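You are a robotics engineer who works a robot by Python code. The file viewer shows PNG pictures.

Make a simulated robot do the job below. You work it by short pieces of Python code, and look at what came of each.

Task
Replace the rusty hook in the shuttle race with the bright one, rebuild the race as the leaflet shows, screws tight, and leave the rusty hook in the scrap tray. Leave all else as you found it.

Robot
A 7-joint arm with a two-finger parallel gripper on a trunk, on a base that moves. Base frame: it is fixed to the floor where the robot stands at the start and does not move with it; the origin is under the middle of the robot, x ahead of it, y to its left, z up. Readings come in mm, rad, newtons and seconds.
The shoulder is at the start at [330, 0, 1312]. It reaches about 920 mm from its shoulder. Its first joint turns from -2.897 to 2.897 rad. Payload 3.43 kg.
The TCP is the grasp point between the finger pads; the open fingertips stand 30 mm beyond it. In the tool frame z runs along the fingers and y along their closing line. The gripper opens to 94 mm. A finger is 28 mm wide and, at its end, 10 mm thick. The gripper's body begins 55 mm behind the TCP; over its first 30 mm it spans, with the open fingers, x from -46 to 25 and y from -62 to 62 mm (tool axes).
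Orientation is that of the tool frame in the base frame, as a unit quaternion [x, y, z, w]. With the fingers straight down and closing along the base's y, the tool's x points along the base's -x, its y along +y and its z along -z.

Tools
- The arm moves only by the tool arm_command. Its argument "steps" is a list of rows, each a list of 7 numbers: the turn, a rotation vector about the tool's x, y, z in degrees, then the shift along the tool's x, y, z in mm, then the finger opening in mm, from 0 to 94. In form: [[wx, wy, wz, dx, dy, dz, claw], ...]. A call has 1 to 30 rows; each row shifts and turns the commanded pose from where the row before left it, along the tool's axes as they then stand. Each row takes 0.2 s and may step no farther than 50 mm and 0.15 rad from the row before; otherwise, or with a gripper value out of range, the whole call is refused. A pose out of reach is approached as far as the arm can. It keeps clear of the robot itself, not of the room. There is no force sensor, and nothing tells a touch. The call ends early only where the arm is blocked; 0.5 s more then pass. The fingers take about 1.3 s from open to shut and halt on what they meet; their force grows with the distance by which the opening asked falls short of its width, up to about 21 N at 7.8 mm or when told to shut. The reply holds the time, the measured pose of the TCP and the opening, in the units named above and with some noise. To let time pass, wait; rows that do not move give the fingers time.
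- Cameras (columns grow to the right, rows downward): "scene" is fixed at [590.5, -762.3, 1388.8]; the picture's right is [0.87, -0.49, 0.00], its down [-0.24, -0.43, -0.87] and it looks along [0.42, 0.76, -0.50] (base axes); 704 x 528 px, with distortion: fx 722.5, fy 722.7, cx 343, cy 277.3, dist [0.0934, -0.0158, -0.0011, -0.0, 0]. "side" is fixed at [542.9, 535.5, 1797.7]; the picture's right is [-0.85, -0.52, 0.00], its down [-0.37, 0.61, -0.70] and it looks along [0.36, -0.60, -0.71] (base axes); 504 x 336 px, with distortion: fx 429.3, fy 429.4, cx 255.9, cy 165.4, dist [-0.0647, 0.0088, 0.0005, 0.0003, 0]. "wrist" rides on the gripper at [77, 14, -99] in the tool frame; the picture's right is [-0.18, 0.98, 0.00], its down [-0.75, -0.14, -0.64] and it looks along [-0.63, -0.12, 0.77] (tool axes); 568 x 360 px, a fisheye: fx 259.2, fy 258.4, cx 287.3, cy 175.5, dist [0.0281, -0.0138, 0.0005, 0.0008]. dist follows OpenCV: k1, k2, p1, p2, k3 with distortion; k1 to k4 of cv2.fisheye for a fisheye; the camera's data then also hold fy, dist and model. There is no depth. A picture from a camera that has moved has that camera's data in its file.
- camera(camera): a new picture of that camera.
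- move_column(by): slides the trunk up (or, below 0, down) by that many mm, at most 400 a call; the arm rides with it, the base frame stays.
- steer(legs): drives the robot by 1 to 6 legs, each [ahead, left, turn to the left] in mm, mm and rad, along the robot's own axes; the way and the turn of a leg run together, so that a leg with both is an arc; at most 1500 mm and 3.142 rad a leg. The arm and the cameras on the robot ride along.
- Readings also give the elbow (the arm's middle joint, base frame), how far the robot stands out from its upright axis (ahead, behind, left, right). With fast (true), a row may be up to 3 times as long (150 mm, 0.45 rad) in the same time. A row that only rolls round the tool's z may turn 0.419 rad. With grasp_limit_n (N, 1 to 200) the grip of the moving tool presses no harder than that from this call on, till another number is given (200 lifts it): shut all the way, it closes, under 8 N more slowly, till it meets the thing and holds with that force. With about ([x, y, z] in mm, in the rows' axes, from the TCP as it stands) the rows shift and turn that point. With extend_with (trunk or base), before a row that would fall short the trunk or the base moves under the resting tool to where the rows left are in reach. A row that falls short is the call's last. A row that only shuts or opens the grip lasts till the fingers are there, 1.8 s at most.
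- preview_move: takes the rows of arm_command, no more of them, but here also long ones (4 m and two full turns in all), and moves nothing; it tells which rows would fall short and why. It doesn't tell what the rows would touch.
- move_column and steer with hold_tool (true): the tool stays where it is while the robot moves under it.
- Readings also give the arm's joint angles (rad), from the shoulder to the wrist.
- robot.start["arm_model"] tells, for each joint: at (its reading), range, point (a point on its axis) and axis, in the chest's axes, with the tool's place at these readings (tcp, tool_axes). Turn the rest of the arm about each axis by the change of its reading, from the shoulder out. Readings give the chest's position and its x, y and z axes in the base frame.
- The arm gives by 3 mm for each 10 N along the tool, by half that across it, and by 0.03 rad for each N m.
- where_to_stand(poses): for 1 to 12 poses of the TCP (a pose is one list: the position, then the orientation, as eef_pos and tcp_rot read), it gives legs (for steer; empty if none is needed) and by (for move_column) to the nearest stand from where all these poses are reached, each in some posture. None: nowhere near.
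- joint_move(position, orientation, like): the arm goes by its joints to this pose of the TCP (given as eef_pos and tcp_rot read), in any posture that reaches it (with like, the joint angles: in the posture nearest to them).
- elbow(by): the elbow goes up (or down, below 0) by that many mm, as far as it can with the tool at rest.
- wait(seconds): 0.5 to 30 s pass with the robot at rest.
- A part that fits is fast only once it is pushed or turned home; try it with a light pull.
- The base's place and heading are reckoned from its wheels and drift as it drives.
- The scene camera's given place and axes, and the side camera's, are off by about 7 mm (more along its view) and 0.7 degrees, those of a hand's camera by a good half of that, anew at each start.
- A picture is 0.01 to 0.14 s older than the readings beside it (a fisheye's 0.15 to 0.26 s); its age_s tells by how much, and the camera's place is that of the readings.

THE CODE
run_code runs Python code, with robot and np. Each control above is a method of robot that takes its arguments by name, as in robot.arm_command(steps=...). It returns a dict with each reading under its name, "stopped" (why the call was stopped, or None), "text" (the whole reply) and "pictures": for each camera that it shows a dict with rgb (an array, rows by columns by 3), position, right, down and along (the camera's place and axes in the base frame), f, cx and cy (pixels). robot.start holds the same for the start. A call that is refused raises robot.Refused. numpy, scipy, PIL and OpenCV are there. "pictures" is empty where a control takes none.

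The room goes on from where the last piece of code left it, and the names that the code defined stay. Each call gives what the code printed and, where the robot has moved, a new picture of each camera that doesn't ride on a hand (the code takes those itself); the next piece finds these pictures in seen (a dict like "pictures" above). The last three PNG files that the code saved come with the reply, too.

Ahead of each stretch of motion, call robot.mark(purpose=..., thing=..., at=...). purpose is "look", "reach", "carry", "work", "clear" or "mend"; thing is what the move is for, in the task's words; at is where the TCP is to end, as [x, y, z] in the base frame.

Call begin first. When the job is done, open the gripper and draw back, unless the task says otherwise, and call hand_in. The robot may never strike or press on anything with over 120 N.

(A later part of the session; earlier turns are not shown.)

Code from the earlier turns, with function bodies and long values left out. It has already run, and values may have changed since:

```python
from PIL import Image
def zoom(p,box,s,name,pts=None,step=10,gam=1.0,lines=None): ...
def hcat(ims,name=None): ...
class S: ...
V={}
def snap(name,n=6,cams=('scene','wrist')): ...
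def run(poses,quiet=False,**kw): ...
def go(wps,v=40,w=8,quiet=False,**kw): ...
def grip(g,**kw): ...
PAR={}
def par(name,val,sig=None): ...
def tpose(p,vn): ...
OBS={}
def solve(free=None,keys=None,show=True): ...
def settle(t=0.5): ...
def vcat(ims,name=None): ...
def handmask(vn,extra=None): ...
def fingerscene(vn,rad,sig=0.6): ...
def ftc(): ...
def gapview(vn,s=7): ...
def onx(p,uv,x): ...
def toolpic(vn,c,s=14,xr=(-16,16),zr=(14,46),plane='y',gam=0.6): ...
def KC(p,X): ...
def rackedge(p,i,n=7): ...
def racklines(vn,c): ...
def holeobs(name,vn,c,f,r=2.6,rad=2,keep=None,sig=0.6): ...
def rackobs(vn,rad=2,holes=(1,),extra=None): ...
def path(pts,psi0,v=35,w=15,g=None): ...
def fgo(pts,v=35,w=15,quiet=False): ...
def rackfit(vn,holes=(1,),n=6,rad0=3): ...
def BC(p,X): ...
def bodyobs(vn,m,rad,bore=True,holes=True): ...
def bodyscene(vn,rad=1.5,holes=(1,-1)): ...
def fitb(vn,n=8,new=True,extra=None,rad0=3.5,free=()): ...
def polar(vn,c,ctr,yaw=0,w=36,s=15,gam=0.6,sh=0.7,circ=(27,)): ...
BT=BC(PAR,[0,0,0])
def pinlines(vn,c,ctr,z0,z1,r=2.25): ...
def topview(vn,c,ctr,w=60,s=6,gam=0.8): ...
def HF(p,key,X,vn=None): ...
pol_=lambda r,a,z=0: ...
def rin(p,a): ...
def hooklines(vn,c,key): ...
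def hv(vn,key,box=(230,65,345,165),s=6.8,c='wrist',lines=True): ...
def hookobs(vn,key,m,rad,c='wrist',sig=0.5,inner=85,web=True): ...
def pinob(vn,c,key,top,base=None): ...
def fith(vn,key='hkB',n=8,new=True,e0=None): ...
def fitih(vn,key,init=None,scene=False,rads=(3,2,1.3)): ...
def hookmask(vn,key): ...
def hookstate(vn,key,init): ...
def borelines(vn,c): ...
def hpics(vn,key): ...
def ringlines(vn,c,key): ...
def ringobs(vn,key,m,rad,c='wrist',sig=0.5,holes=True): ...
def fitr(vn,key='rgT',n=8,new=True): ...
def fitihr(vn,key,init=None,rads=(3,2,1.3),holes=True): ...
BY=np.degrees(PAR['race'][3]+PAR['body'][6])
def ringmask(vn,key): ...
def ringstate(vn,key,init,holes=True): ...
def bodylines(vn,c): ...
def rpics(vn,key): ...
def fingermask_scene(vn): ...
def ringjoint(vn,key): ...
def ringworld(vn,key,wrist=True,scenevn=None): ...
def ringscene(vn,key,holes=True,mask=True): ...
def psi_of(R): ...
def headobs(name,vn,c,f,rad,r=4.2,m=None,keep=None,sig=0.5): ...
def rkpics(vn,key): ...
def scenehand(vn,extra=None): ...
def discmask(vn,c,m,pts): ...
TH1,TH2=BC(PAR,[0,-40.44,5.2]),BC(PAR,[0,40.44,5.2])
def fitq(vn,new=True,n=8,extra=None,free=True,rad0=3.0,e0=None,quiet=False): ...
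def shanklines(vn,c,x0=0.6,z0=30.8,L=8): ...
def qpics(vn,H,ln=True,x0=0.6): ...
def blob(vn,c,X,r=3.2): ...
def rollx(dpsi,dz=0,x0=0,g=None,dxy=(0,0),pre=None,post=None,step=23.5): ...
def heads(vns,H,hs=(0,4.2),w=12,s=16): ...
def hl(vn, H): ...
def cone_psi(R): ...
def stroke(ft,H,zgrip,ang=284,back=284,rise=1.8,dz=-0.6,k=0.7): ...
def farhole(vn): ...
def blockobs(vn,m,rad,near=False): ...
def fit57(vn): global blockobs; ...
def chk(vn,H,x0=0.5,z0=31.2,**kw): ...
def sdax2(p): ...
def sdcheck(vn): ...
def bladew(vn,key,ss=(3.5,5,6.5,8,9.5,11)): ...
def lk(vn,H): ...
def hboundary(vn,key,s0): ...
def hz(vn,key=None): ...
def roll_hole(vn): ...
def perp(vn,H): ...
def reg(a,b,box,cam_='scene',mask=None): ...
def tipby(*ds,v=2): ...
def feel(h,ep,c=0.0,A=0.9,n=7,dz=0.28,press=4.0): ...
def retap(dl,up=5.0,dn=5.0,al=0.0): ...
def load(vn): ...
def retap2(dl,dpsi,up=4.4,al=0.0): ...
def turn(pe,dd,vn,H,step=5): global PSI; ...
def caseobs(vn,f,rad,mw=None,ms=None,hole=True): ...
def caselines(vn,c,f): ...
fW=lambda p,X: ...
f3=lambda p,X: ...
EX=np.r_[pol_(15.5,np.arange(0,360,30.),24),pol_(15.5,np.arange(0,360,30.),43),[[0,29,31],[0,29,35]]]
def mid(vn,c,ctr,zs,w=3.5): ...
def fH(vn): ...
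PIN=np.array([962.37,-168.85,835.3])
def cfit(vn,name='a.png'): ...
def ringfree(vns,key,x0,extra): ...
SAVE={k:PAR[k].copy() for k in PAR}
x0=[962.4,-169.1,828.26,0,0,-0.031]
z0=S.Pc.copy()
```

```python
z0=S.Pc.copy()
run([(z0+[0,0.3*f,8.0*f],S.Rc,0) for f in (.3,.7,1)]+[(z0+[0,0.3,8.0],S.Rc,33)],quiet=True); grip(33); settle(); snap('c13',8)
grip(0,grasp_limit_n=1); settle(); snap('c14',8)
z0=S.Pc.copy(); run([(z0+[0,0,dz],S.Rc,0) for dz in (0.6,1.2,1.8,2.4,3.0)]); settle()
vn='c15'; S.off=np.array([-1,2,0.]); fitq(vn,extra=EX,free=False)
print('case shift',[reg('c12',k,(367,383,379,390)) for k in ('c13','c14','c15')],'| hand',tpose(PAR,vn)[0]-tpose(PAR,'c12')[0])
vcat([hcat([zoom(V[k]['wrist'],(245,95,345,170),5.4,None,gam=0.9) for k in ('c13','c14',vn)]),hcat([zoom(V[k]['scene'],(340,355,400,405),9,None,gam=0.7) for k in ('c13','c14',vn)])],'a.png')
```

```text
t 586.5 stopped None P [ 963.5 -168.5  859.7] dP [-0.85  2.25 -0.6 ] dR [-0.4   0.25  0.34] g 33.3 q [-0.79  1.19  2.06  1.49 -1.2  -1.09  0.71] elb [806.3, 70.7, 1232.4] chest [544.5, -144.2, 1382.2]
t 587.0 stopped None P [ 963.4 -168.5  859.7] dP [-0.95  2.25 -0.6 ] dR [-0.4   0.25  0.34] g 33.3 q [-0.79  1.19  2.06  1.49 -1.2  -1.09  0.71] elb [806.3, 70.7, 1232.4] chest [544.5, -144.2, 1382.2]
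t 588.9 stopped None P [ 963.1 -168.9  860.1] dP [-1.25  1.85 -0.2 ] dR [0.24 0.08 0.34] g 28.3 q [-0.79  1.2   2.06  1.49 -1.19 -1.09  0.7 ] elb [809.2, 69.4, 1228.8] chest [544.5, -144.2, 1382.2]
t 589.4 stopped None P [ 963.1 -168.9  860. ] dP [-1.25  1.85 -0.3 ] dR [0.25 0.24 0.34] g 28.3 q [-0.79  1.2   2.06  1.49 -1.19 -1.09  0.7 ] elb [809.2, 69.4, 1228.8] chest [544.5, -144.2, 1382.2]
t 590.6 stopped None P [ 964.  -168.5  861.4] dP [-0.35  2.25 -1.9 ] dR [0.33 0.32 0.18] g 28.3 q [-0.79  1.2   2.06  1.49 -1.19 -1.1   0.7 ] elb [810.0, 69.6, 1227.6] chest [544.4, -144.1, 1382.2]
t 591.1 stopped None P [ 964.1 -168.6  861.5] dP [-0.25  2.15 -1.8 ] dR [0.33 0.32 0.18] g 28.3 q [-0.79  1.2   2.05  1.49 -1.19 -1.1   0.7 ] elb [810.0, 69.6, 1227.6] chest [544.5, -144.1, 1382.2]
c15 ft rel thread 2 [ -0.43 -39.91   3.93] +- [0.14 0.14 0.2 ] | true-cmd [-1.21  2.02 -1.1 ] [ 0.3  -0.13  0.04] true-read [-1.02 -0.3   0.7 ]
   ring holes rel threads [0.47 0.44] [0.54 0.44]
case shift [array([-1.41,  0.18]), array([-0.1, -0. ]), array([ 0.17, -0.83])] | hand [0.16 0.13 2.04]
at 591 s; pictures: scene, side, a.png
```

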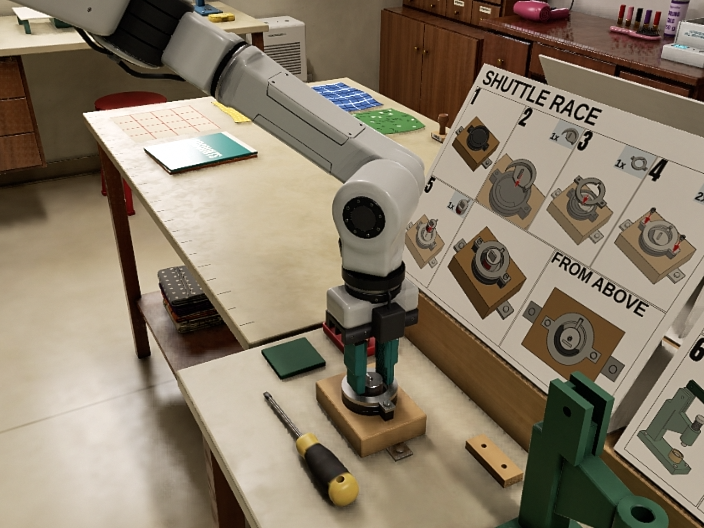

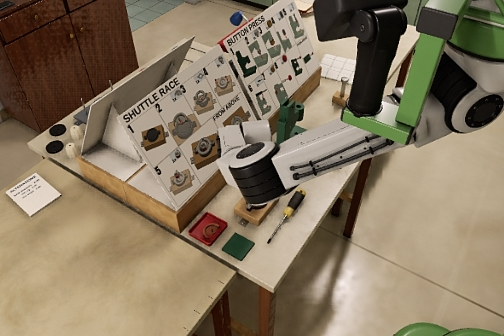

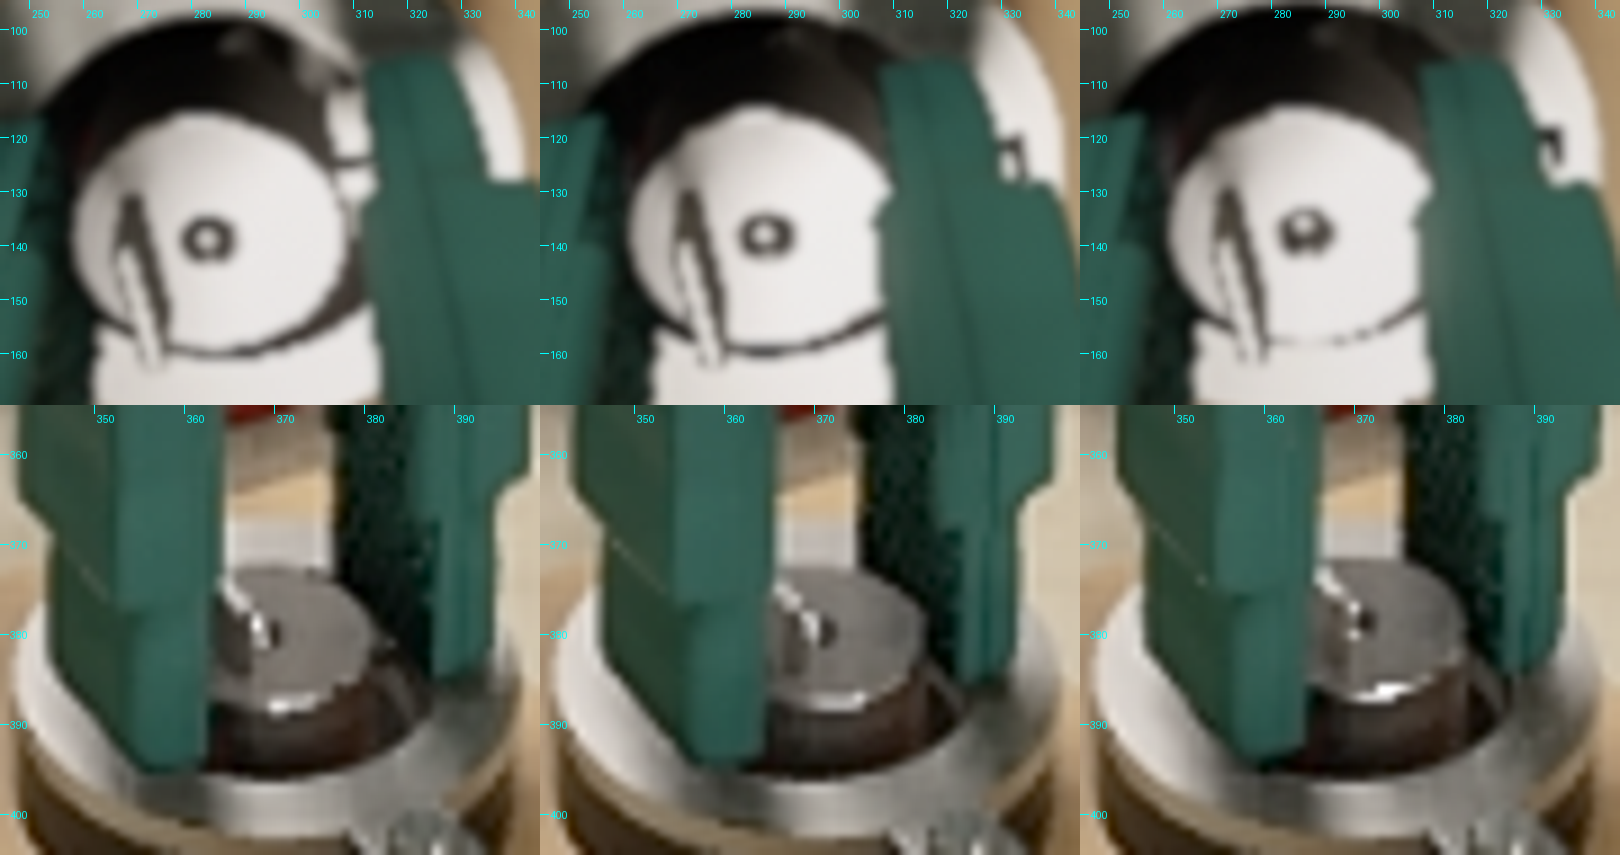

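```python
vcat([hcat([zoom(V[k]['wrist'],(240,85,350,180),7.5,None,gam=0.6) for k in ('c12','c13')]),hcat([zoom(V[k]['scene'],(345,362,400,405),15,None,gam=0.6) for k in ('c12','c13')])],'a.png')
for vn in ('c13','c14'):
    S.off=np.array([-1,2,0.]); fitq(vn,new=False,extra=np.r_[EX,EX+[0,-3,0]],free=False)
for vn,x0 in (('c12',0.5),('c13',-1.8),('c14',0.4),('c15',0.6)):
    par('cs_'+vn,np.r_[PIN+[x0,-0.5,0 if vn!='c15' else 1.3],0,0,np.radians(BY)],[2,2,2,.1,.1,.001]); f=lambda p,X,vn=vn:HF(p,'cs_'+vn,X)
    for k in [k for k in OBS if k[1]==vn and k[0].startswith('cs')]: del OBS[k]
    for rad in (2.5,1.6,1.2):
        caseobs(vn,f,rad,handmask(vn),fingermask_scene(vn))
        for c in('wrist','scene'): OBS.pop(('csb',vn,c),None)
        solve(['cs_'+vn],[k for k in OBS if k[1]==vn and k[0].startswith('cs')],show=False)
    print(vn,'top rel pin',PAR['cs_'+vn][:3]-PIN,'tilt',np.degrees(PAR['cs_'+vn][3:5]),'+-',S.sd['cs_'+vn][:3],np.degrees(S.sd['cs_'+vn][3:5]),'hand',tpose(PAR,vn)[0]-PIN)
```

```text
c13 ft rel thread 2 [ -0.31 -39.36   2.03] +- [0.16 0.22 0.17] | true-cmd [-1.09  2.57  0.  ] [-0.32 -0.17  0.04] true-read [-0.23  0.48  0.6 ]
   ring holes rel threads [0.47 0.44] [0.54 0.44]
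c14 ft rel thread 2 [ -0.57 -39.48   2.37] +- [0.16 0.19 0.19] | true-cmd [-1.35  2.45  0.34] [ 0.23 -0.24  0.08] true-read [-0.22  0.48  0.64]
   ring holes rel threads [0.47 0.44] [0.55 0.44]
c12 top rel pin [ 0.52 -1.03 -0.31] tilt [ 0.25 -2.86] +- [0.1  0.23 0.35] [0.94 2.28] hand [ 0.55 -0.18 24.86]
c13 top rel pin [-1.19 -0.7   0.02] tilt [ 0.17 -5.66] +- [0.1 0.2 0.3] [0.9  1.85] hand [ 0.8   0.83 25.  ]
c14 top rel pin [ 0.5  -1.02  0.03] tilt [-0.01 -0.82] +- [0.1  0.22 0.34] [0.95 2.08] hand [ 0.51  0.43 25.34]
c15 top rel pin [ 0.62 -1.07  1.06] tilt [ 1.98 -0.32] +- [0.1  0.22 0.34] [0.92 1.88] hand [ 0.71 -0.05 26.9 ]
at 591 s; pictures: a.png
```

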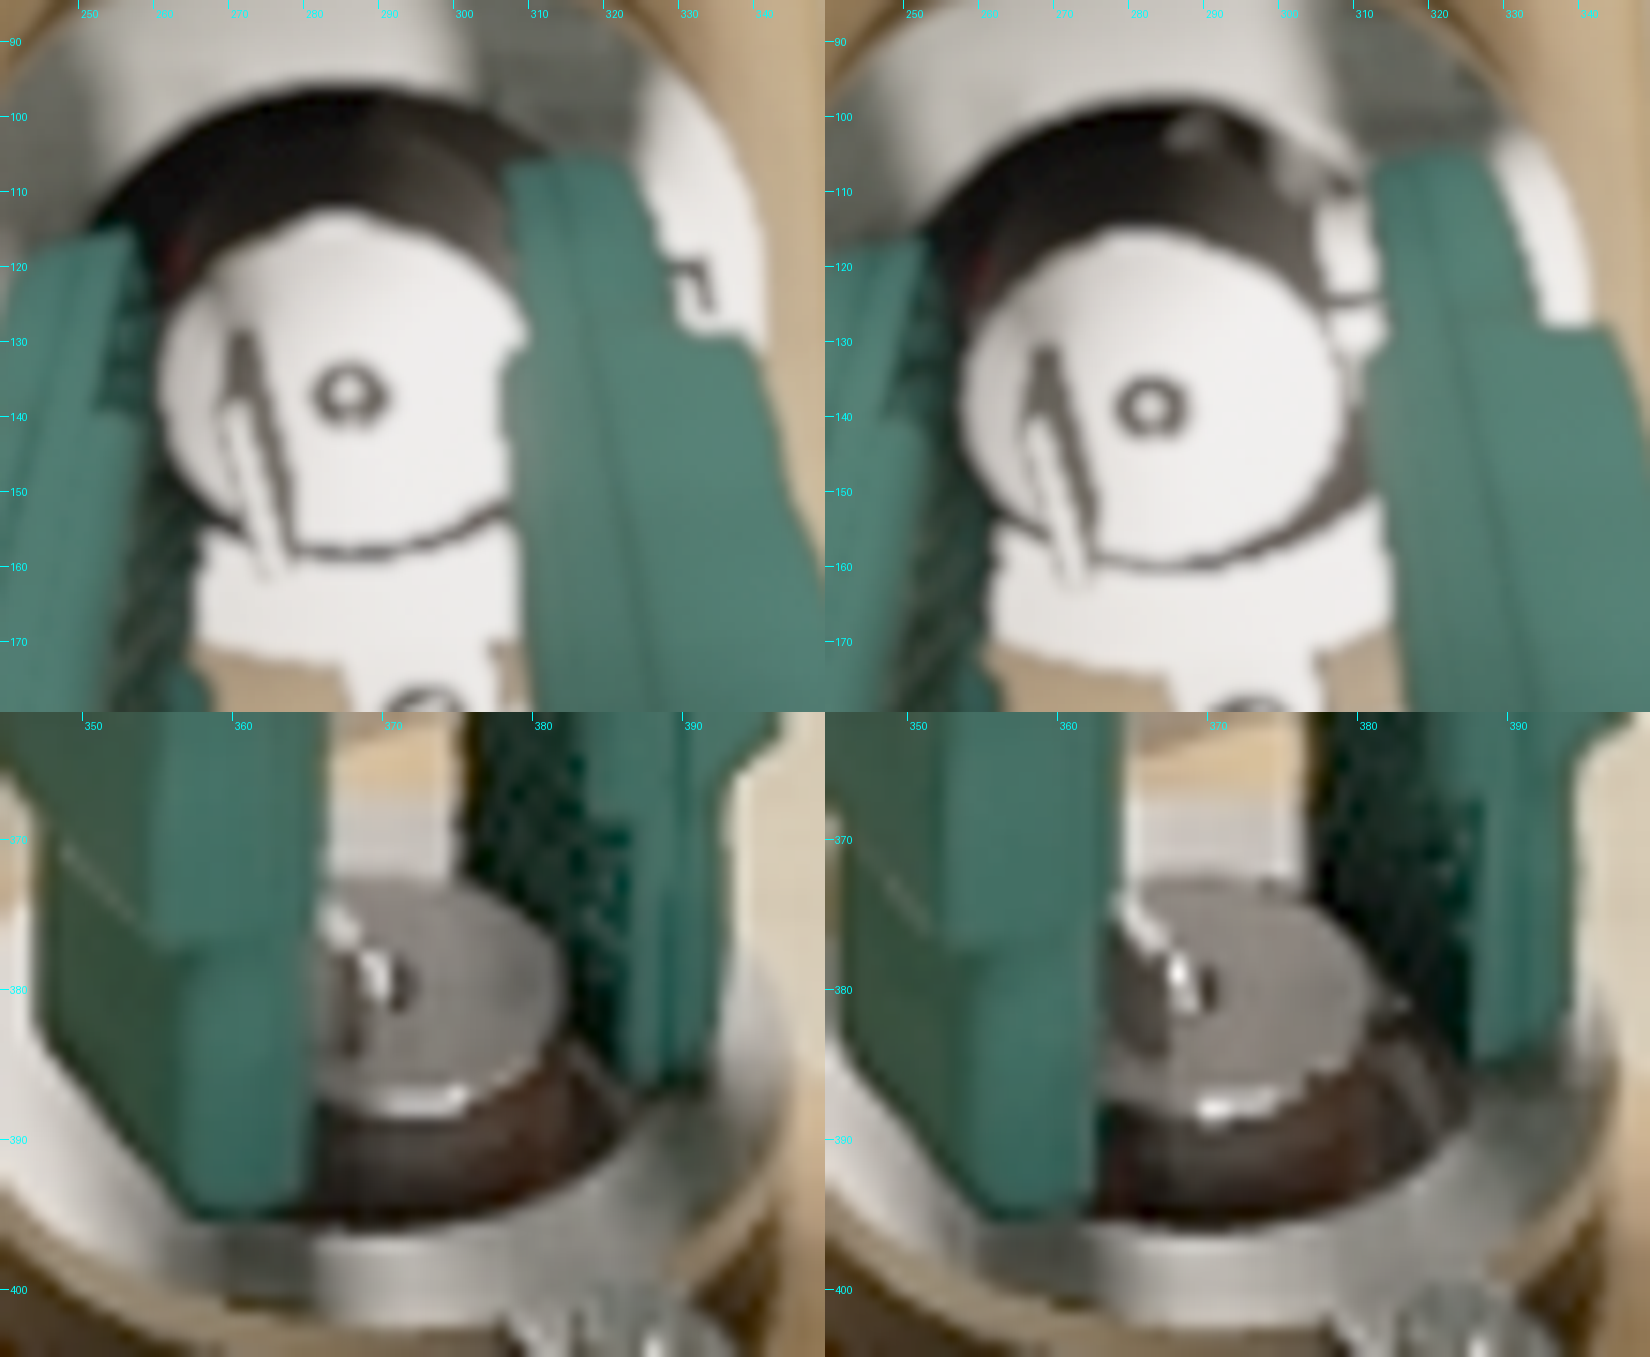

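```python
print(list(V.keys()))
box=(340,350,420,410)
ims=[zoom(V[k]['scene'],box,7,None,gam=0.8) for k in ['s2','c12','c13','c15']]
vcat([hcat(ims[:2],'t.png') or Image.open('t.png').copy(), hcat(ims[2:],'t2.png') or Image.open('t2.png').copy()],'a.png')
```

```text
['s1', 's2', 's0', 's3', 's1w', 's2w', 'case_grip', 's4', 's5', 's6', 's7', 's8', 's9', 'd1', 'd2', 'd3', 'd4', 'd5', 'd6', 'd7', 'd8', 'd9', 'd10', 's10', 'f1', 'f2', 'f3', 'f4', 'f5', 'f6', 'f7', 'f8', 'f9', 'f10', 'f11', 'f12', 'f13', 'f14', 'f15', 'r1', 'r2', 'r3', 'r4', 'r5', 'g1', 'g2', 'g3', 'g4', 'g5', 'g6', 'g7', 'r6', 'r7', 'r8', 'k1', 'k2', 'k3', 'k4', 'h1', 'h2', 'h3', 'h4', 'h5', 'h6', 'b1', 'b2', 'b3', 'b4', 'b5', 'b6', 'b7', 'b8', 'b9', 'k5', 'k6', 'k7', 'k8', 'k9', 'k10', 'k11', 'm1', 'm2', 'm3', 'm4', 'm5', 'm6', 'm7', 'm8', 'm9', 'm10', 'm11', 'm12', 'm13', 'm14', 'n1', 'n2', 'n3', 'n4', 'n5', 'n6', 'n7', 'n8', 'n9', 'n10', 'n11', 'n12', 'n13', 'n14', 'n15', 'n16', 'n17', 'n18', 'n19', 'n20', 'n21', 'n22', 'u1', 'u2', 'u3', 'u4', 'u5', 'u6', 'u7', 'u8', 'u9', 'u10', 'u11', 'u12', 'u13', 'u14', 'u15', 'u16', 'u17', 'u18', 'u19', 'u20', 'u21', 'u22', 'u23', 'u24', 'u25', 'u26', 'v1', 'v2', 'v3', 'v4', 'v5', 'v6', 'v7', 'v8', 'v9_0', 'v9_1', 'v9_2', 'v9_3', 'v10', 'v11', 'v12', 'v13', 'v14', 'v15', 'v16', 'v17', 'v18', 'v19', 'v20', 'v21', 'v22_0', 'v23', 'v24', 'w1', 'w2', 'w3', 'c1', 'c2', 'c3', 'c4', 'c5', 'c6', 'c7', 'c8', 'c9', 'c10', 'c11', 'c12', 'c13', 'c14', 'c15']
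at 591 s; pictures: t.png, t2.png, a.png
```

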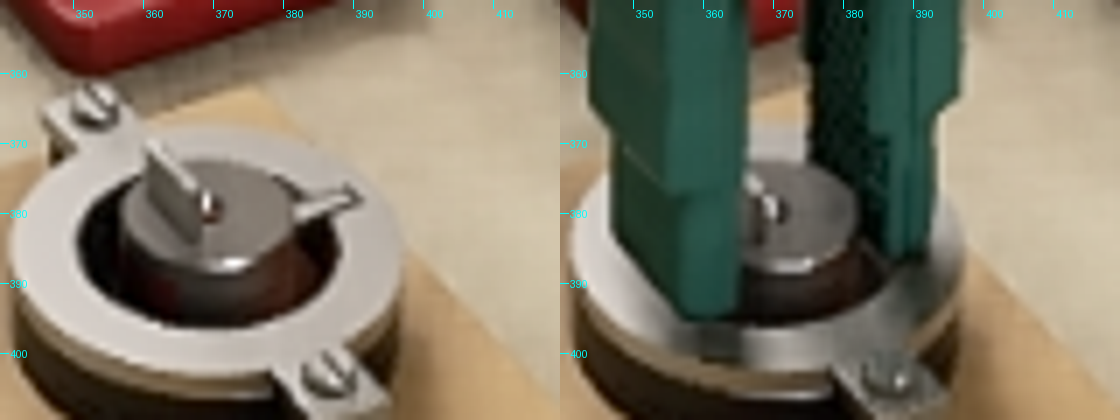

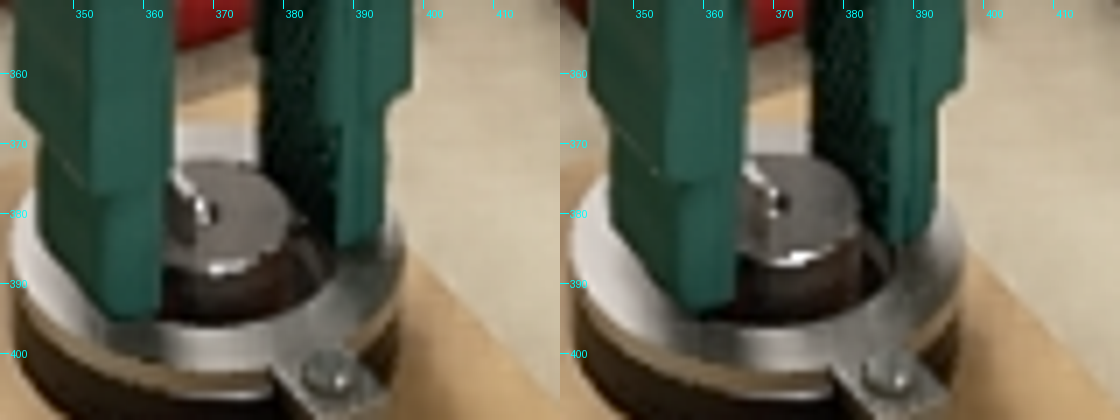

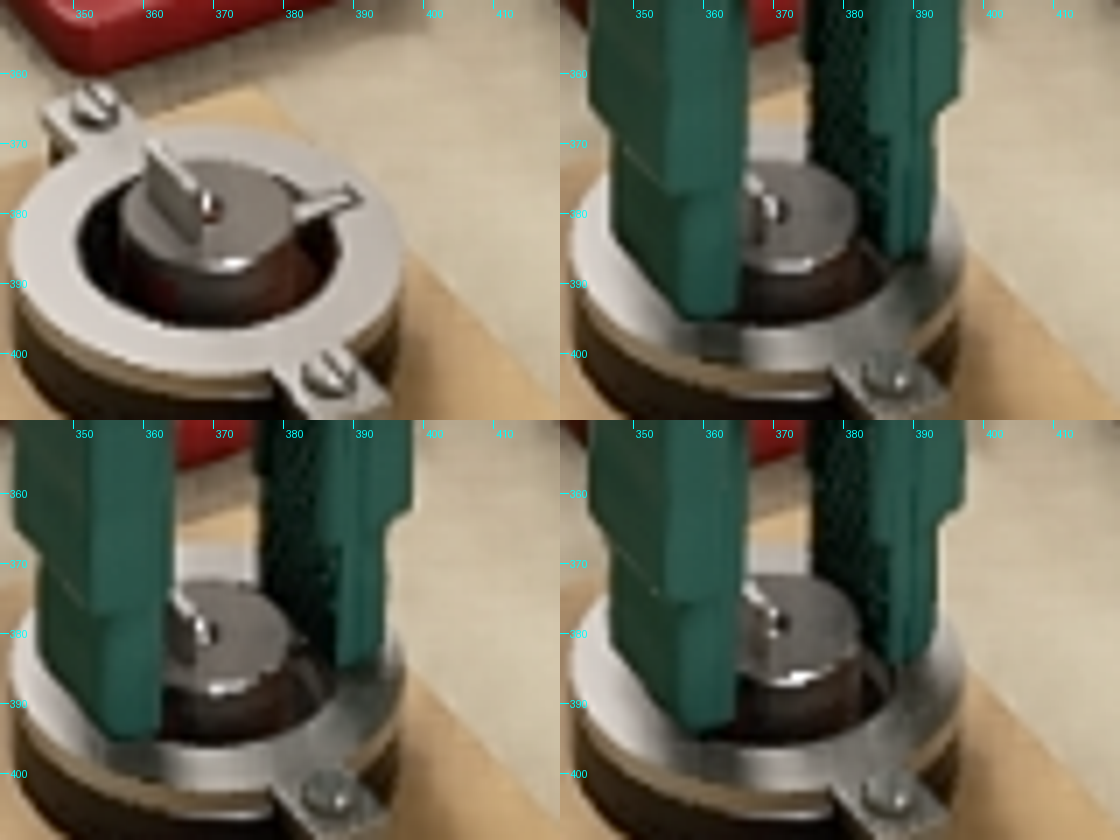

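```python
snap('c16',8)
Image.fromarray(V['c16']['scene']['rgb'].astype(np.uint8)).resize((1408,1056),Image.BICUBIC).save('a.png')
Image.fromarray(V['c16']['wrist']['rgb'].astype(np.uint8)).resize((1136,720),Image.BICUBIC).save('b.png')
Image.fromarray(V['s2']['scene']['rgb'].astype(np.uint8)).resize((1408,1056),Image.BICUBIC).save('c.png')
```

```text
at 591 s; pictures: a.png, b.png, c.png
```

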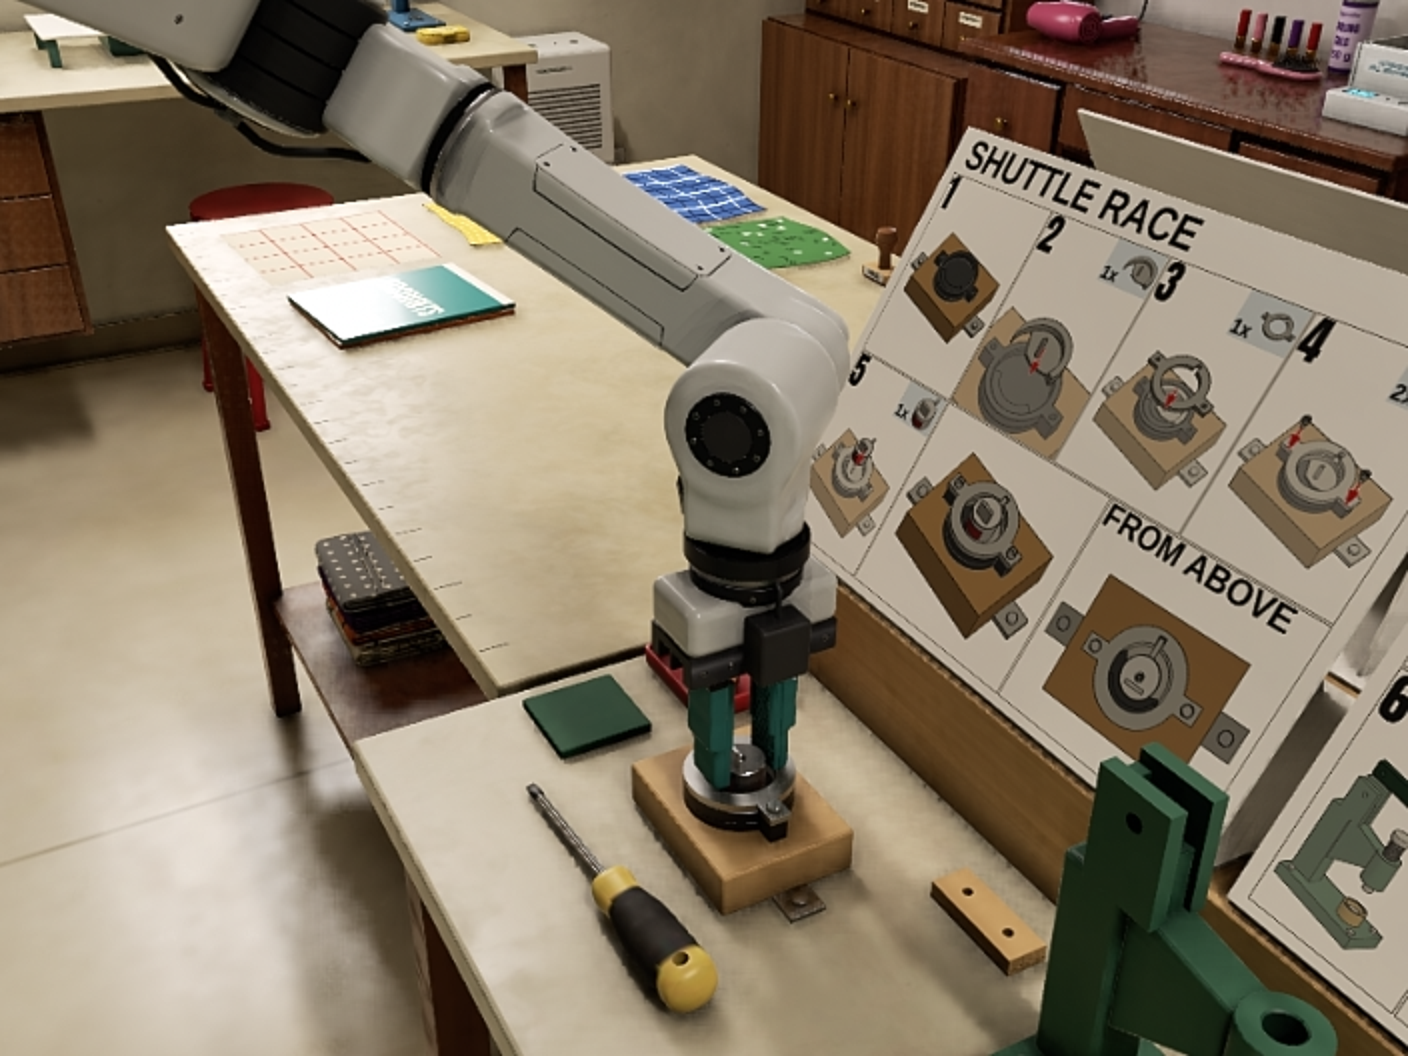

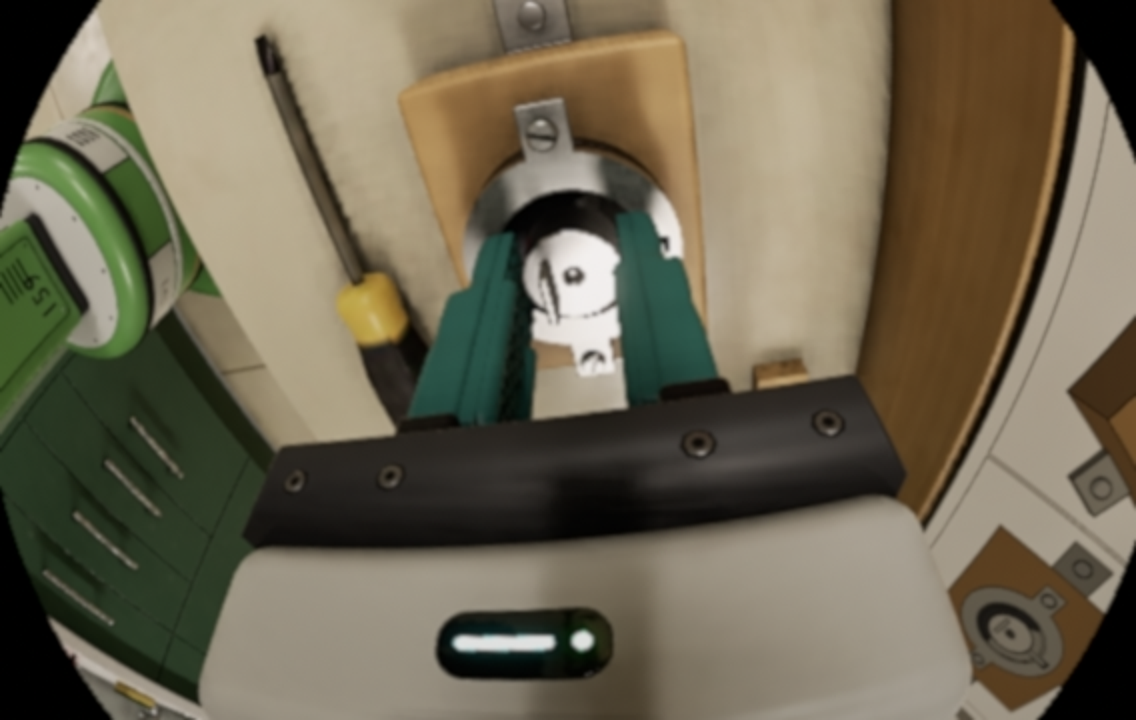

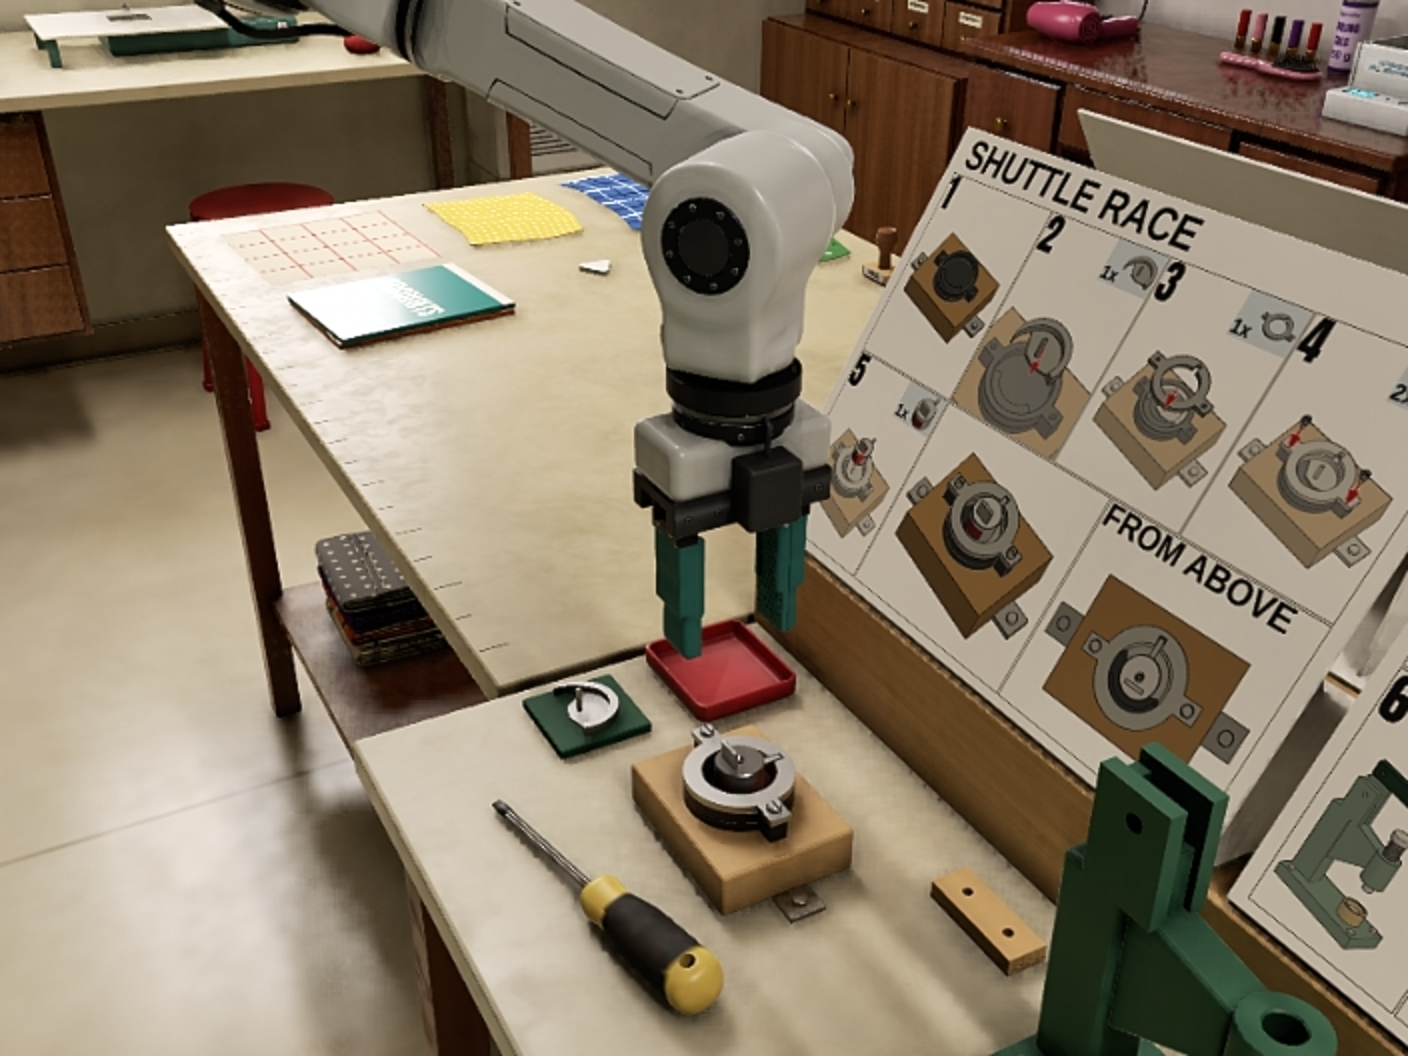

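```python
robot.mark(purpose="work",thing="bobbin case",at=[964.3,-170.7,865.8])
P0=S.Pc.copy()
run([(P0+np.array([0,0,1.25]),S.Rc,S.gc),(P0+np.array([0,0,2.5]),S.Rc,S.gc)])
settle()
snap('c17',10)
print('gc',S.gc)
for nm,b in [('case front',(367,383,379,390)),('case back',(367,370,375,376)),('left finger',(350,385,364,397)),('right finger',(386,362,398,386))]:
    print(nm,reg('c16','c17',b).round(2),reg('c12','c17',b).round(2))
box=(340,350,420,410)
a=hcat([zoom(V[k]['scene'],box,7,None,gam=0.8) for k in ['c16','c17']])
b=hcat([zoom(V[k]['wrist'],(245,95,345,180),5.6,None,gam=1.3) for k in ['c16','c17']])
vcat([a,b],'a.png')
```

```text
t 591.7 stopped None P [ 964.3 -168.5  863.7] dP [-0.05  2.25 -2.1 ] dR [0.08 0.24 0.18] g 28.3 q [-0.79  1.2   2.05  1.5  -1.19 -1.1   0.7 ] elb [811.5, 71.3, 1233.5] chest [544.5, -144.3, 1382.2]
t 592.2 stopped None P [ 964.4 -168.4  863.7] dP [ 0.05  2.35 -2.1 ] dR [0.08 0.24 0.18] g 28.3 q [-0.79  1.2   2.05  1.5  -1.19 -1.1   0.7 ] elb [808.1, 72.2, 1232.4] chest [544.5, -144.2, 1382.2]
gc 0
case front [-0.38 -2.  ] [ 0.07 -3.13]
case back [ 0.1  -1.91] [1.9  0.39]
left finger [ 0.06 -0.57] [ 0.32 -0.43]
right finger [-0.02 -1.96] [ 0.21 -3.5 ]
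at 592 s; pictures: scene, side, a.png
```

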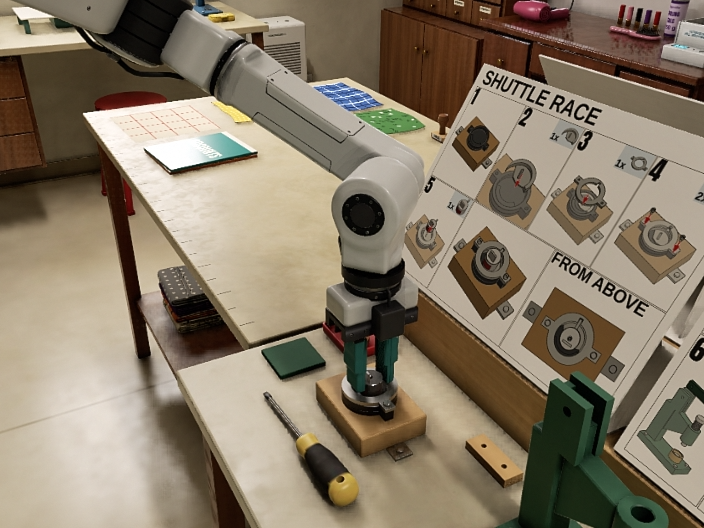

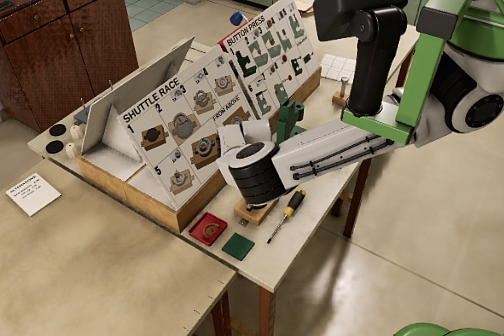

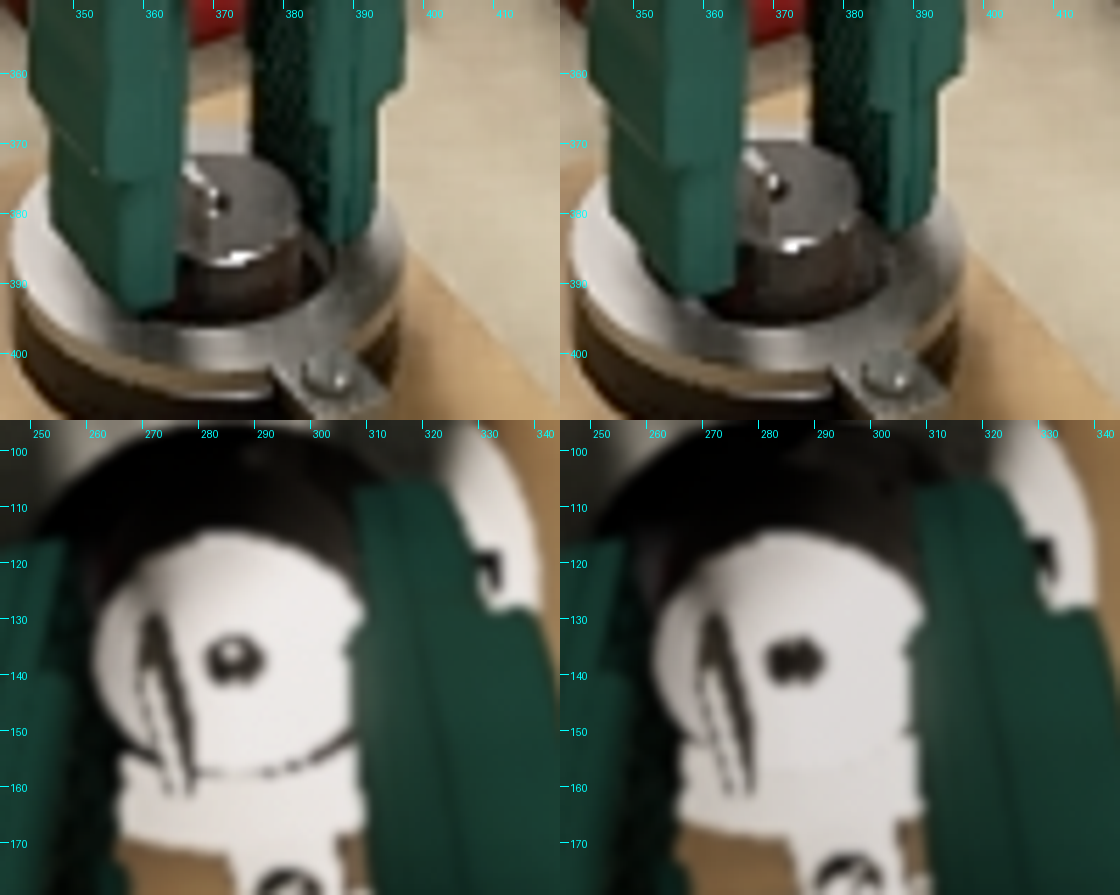

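```python
box=(340,345,410,410)
a=hcat([zoom(V[k]['scene'],box,5,None,gam=0.8) for k in ['s2','s3','case_grip','s4']])
b=hcat([zoom(V[k]['wrist'],(235,70,345,190),3.18,None,gam=1.2,step=20) for k in ['s2','s3','case_grip','s4']])
vcat([a,b],'a.png')
zoom(V['s0']['scene'],(395,170,545,330),7,'b.png',step=0)
zoom(V['s0']['scene'],(440,80,704,300),5,'c.png',step=0)
```

```text
at 592 s; pictures: a.png, b.png, c.png
```

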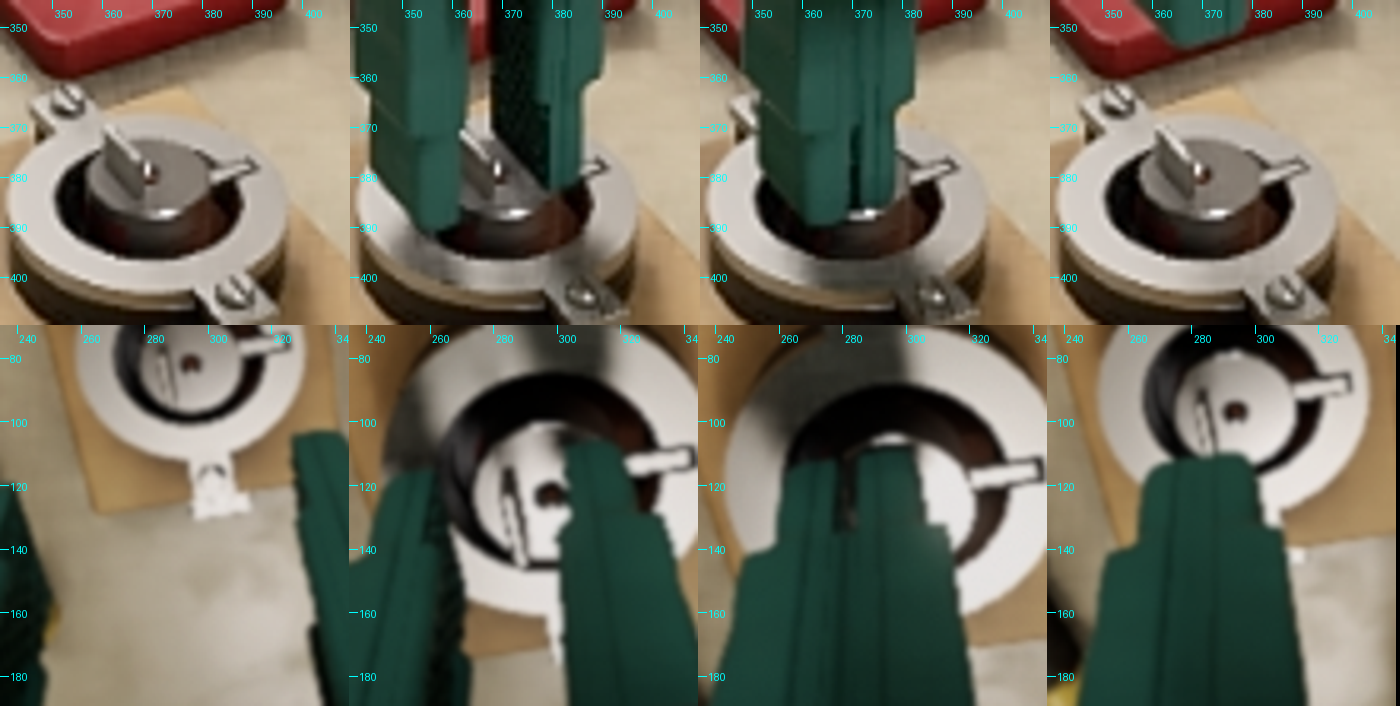

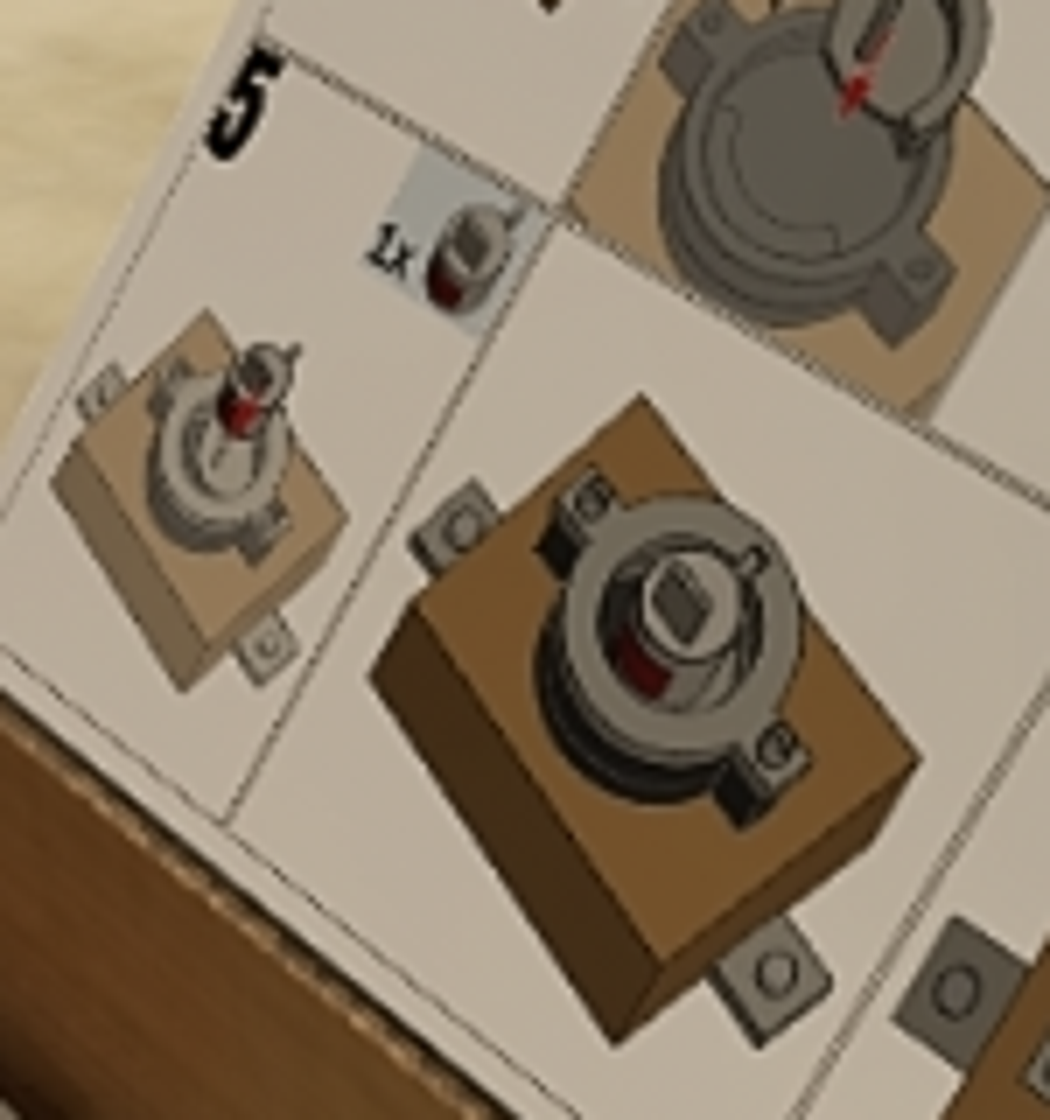

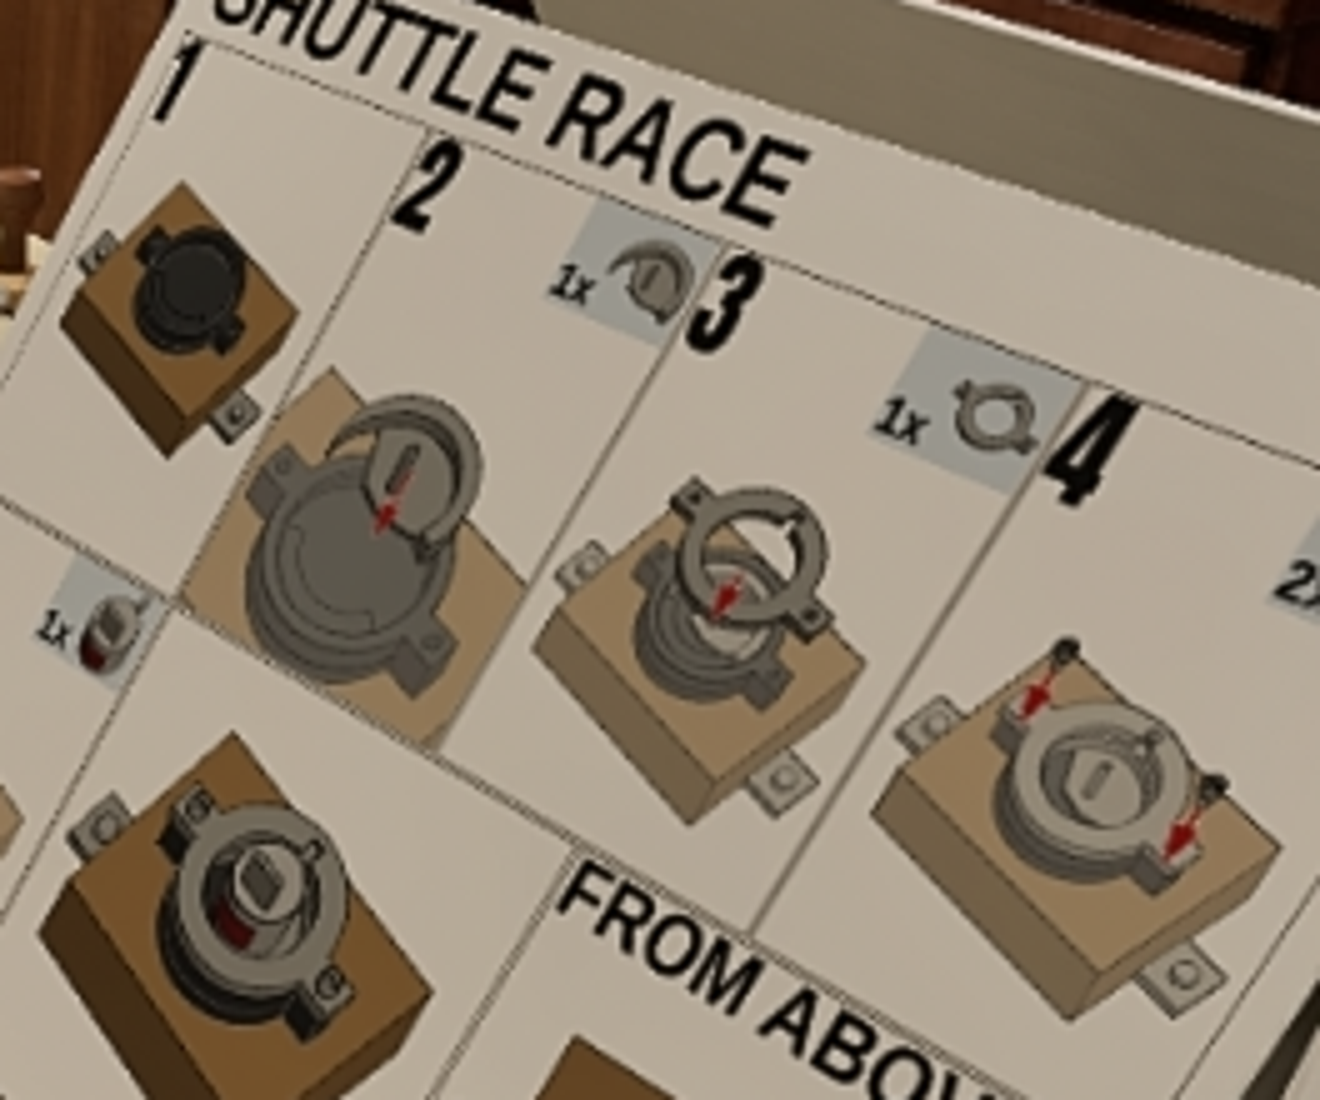

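```python
for k in ['r8','k1','k2','k3','k4','h1','h2','h3','b4','b5','b6','b7','b8','b9','k5','k6','w1','w2','w3','c1','c2','c3','c4','c5','c6','c7','c8','c9','c10','c11','c12','c13','c14']:
    d=V[k]; print(k,d['P'].round(1),round(d['g'],1),end=' | ')
box=(335,350,405,415)
ks=['s2','s4','s7','k4','k5','w3','c1','c13']
ims=[zoom(V[k]['scene'],box,5,None,gam=0.7) for k in ks]
vcat([hcat(ims[:4]),hcat(ims[4:])],'a.png')
print()
for b in [(367,383,379,391),(358,368,368,384),(380,375,392,383)]:
    print(b,reg('s2','s4',b).round(2))
```

```text
r8 [1043.5 -288.2  824.5] 8.1 | k1 [ 962.9 -169.7  869.7] 79.8 | k2 [ 963.2 -171.6  851.8] 78.4 | k3 [ 963.8 -169.4  879.8] 67.6 | k4 [ 961.4 -313.1  813.1] 67.6 | h1 [ 963.  -171.2  868.3] 18.6 | h2 [ 962.7 -169.3  856.2] 12.7 | h3 [ 962.8 -168.3  854.8] 2.7 | b4 [ 965.7 -169.5  867.4] 2.6 | b5 [ 960.9 -168.8  866.2] 2.6 | b6 [ 963.7 -170.4  864.3] 2.6 | b7 [ 963.6 -168.5  861.5] 2.6 | b8 [ 961.4 -168.5  854.8] 2.6 | b9 [ 961.8 -168.2  854.8] 2.6 | k5 [ 961.4 -309.2  825. ] 79.2 | k6 [ 961.8 -311.4  811.3] 76.5 | w1 [ 969.3 -116.5 1037.9] 33.4 | w2 [ 863.7 -255.7  820.1] 33.0 | w3 [ 865.3 -260.4  809. ] 50.2 | c1 [850.  -16.1 844.3] 44.1 | c2 [848.5 -14.2 820.4] 38.2 | c3 [848.  -16.4 821.3] 28.1 | c4 [ 960.  -167.7  913.2] 28.1 | c5 [ 963.1 -168.4  881.2] 28.1 | c6 [ 964.2 -168.3  870.2] 28.1 | c7 [ 963.5 -168.9  859.3] 28.1 | c8 [ 963.5 -168.9  859.3] 28.1 | c9 [ 963.3 -168.7  860.9] 28.4 | c10 [ 963.7 -169.1  879.7] 27.6 | c11 [ 961.8 -168.7  865.7] 27.6 | c12 [ 964.8 -170.   859.2] 27.6 | c13 [ 963.4 -168.5  859.7] 33.3 | c14 [ 963.1 -168.9  860. ] 28.3 | 
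(367, 383, 379, 391) [ 0.27 -0.01]
(358, 368, 368, 384) [ 0.34 -0.08]
(380, 375, 392, 383) [0.16 0.1 ]
at 592 s; pictures: a.png
```

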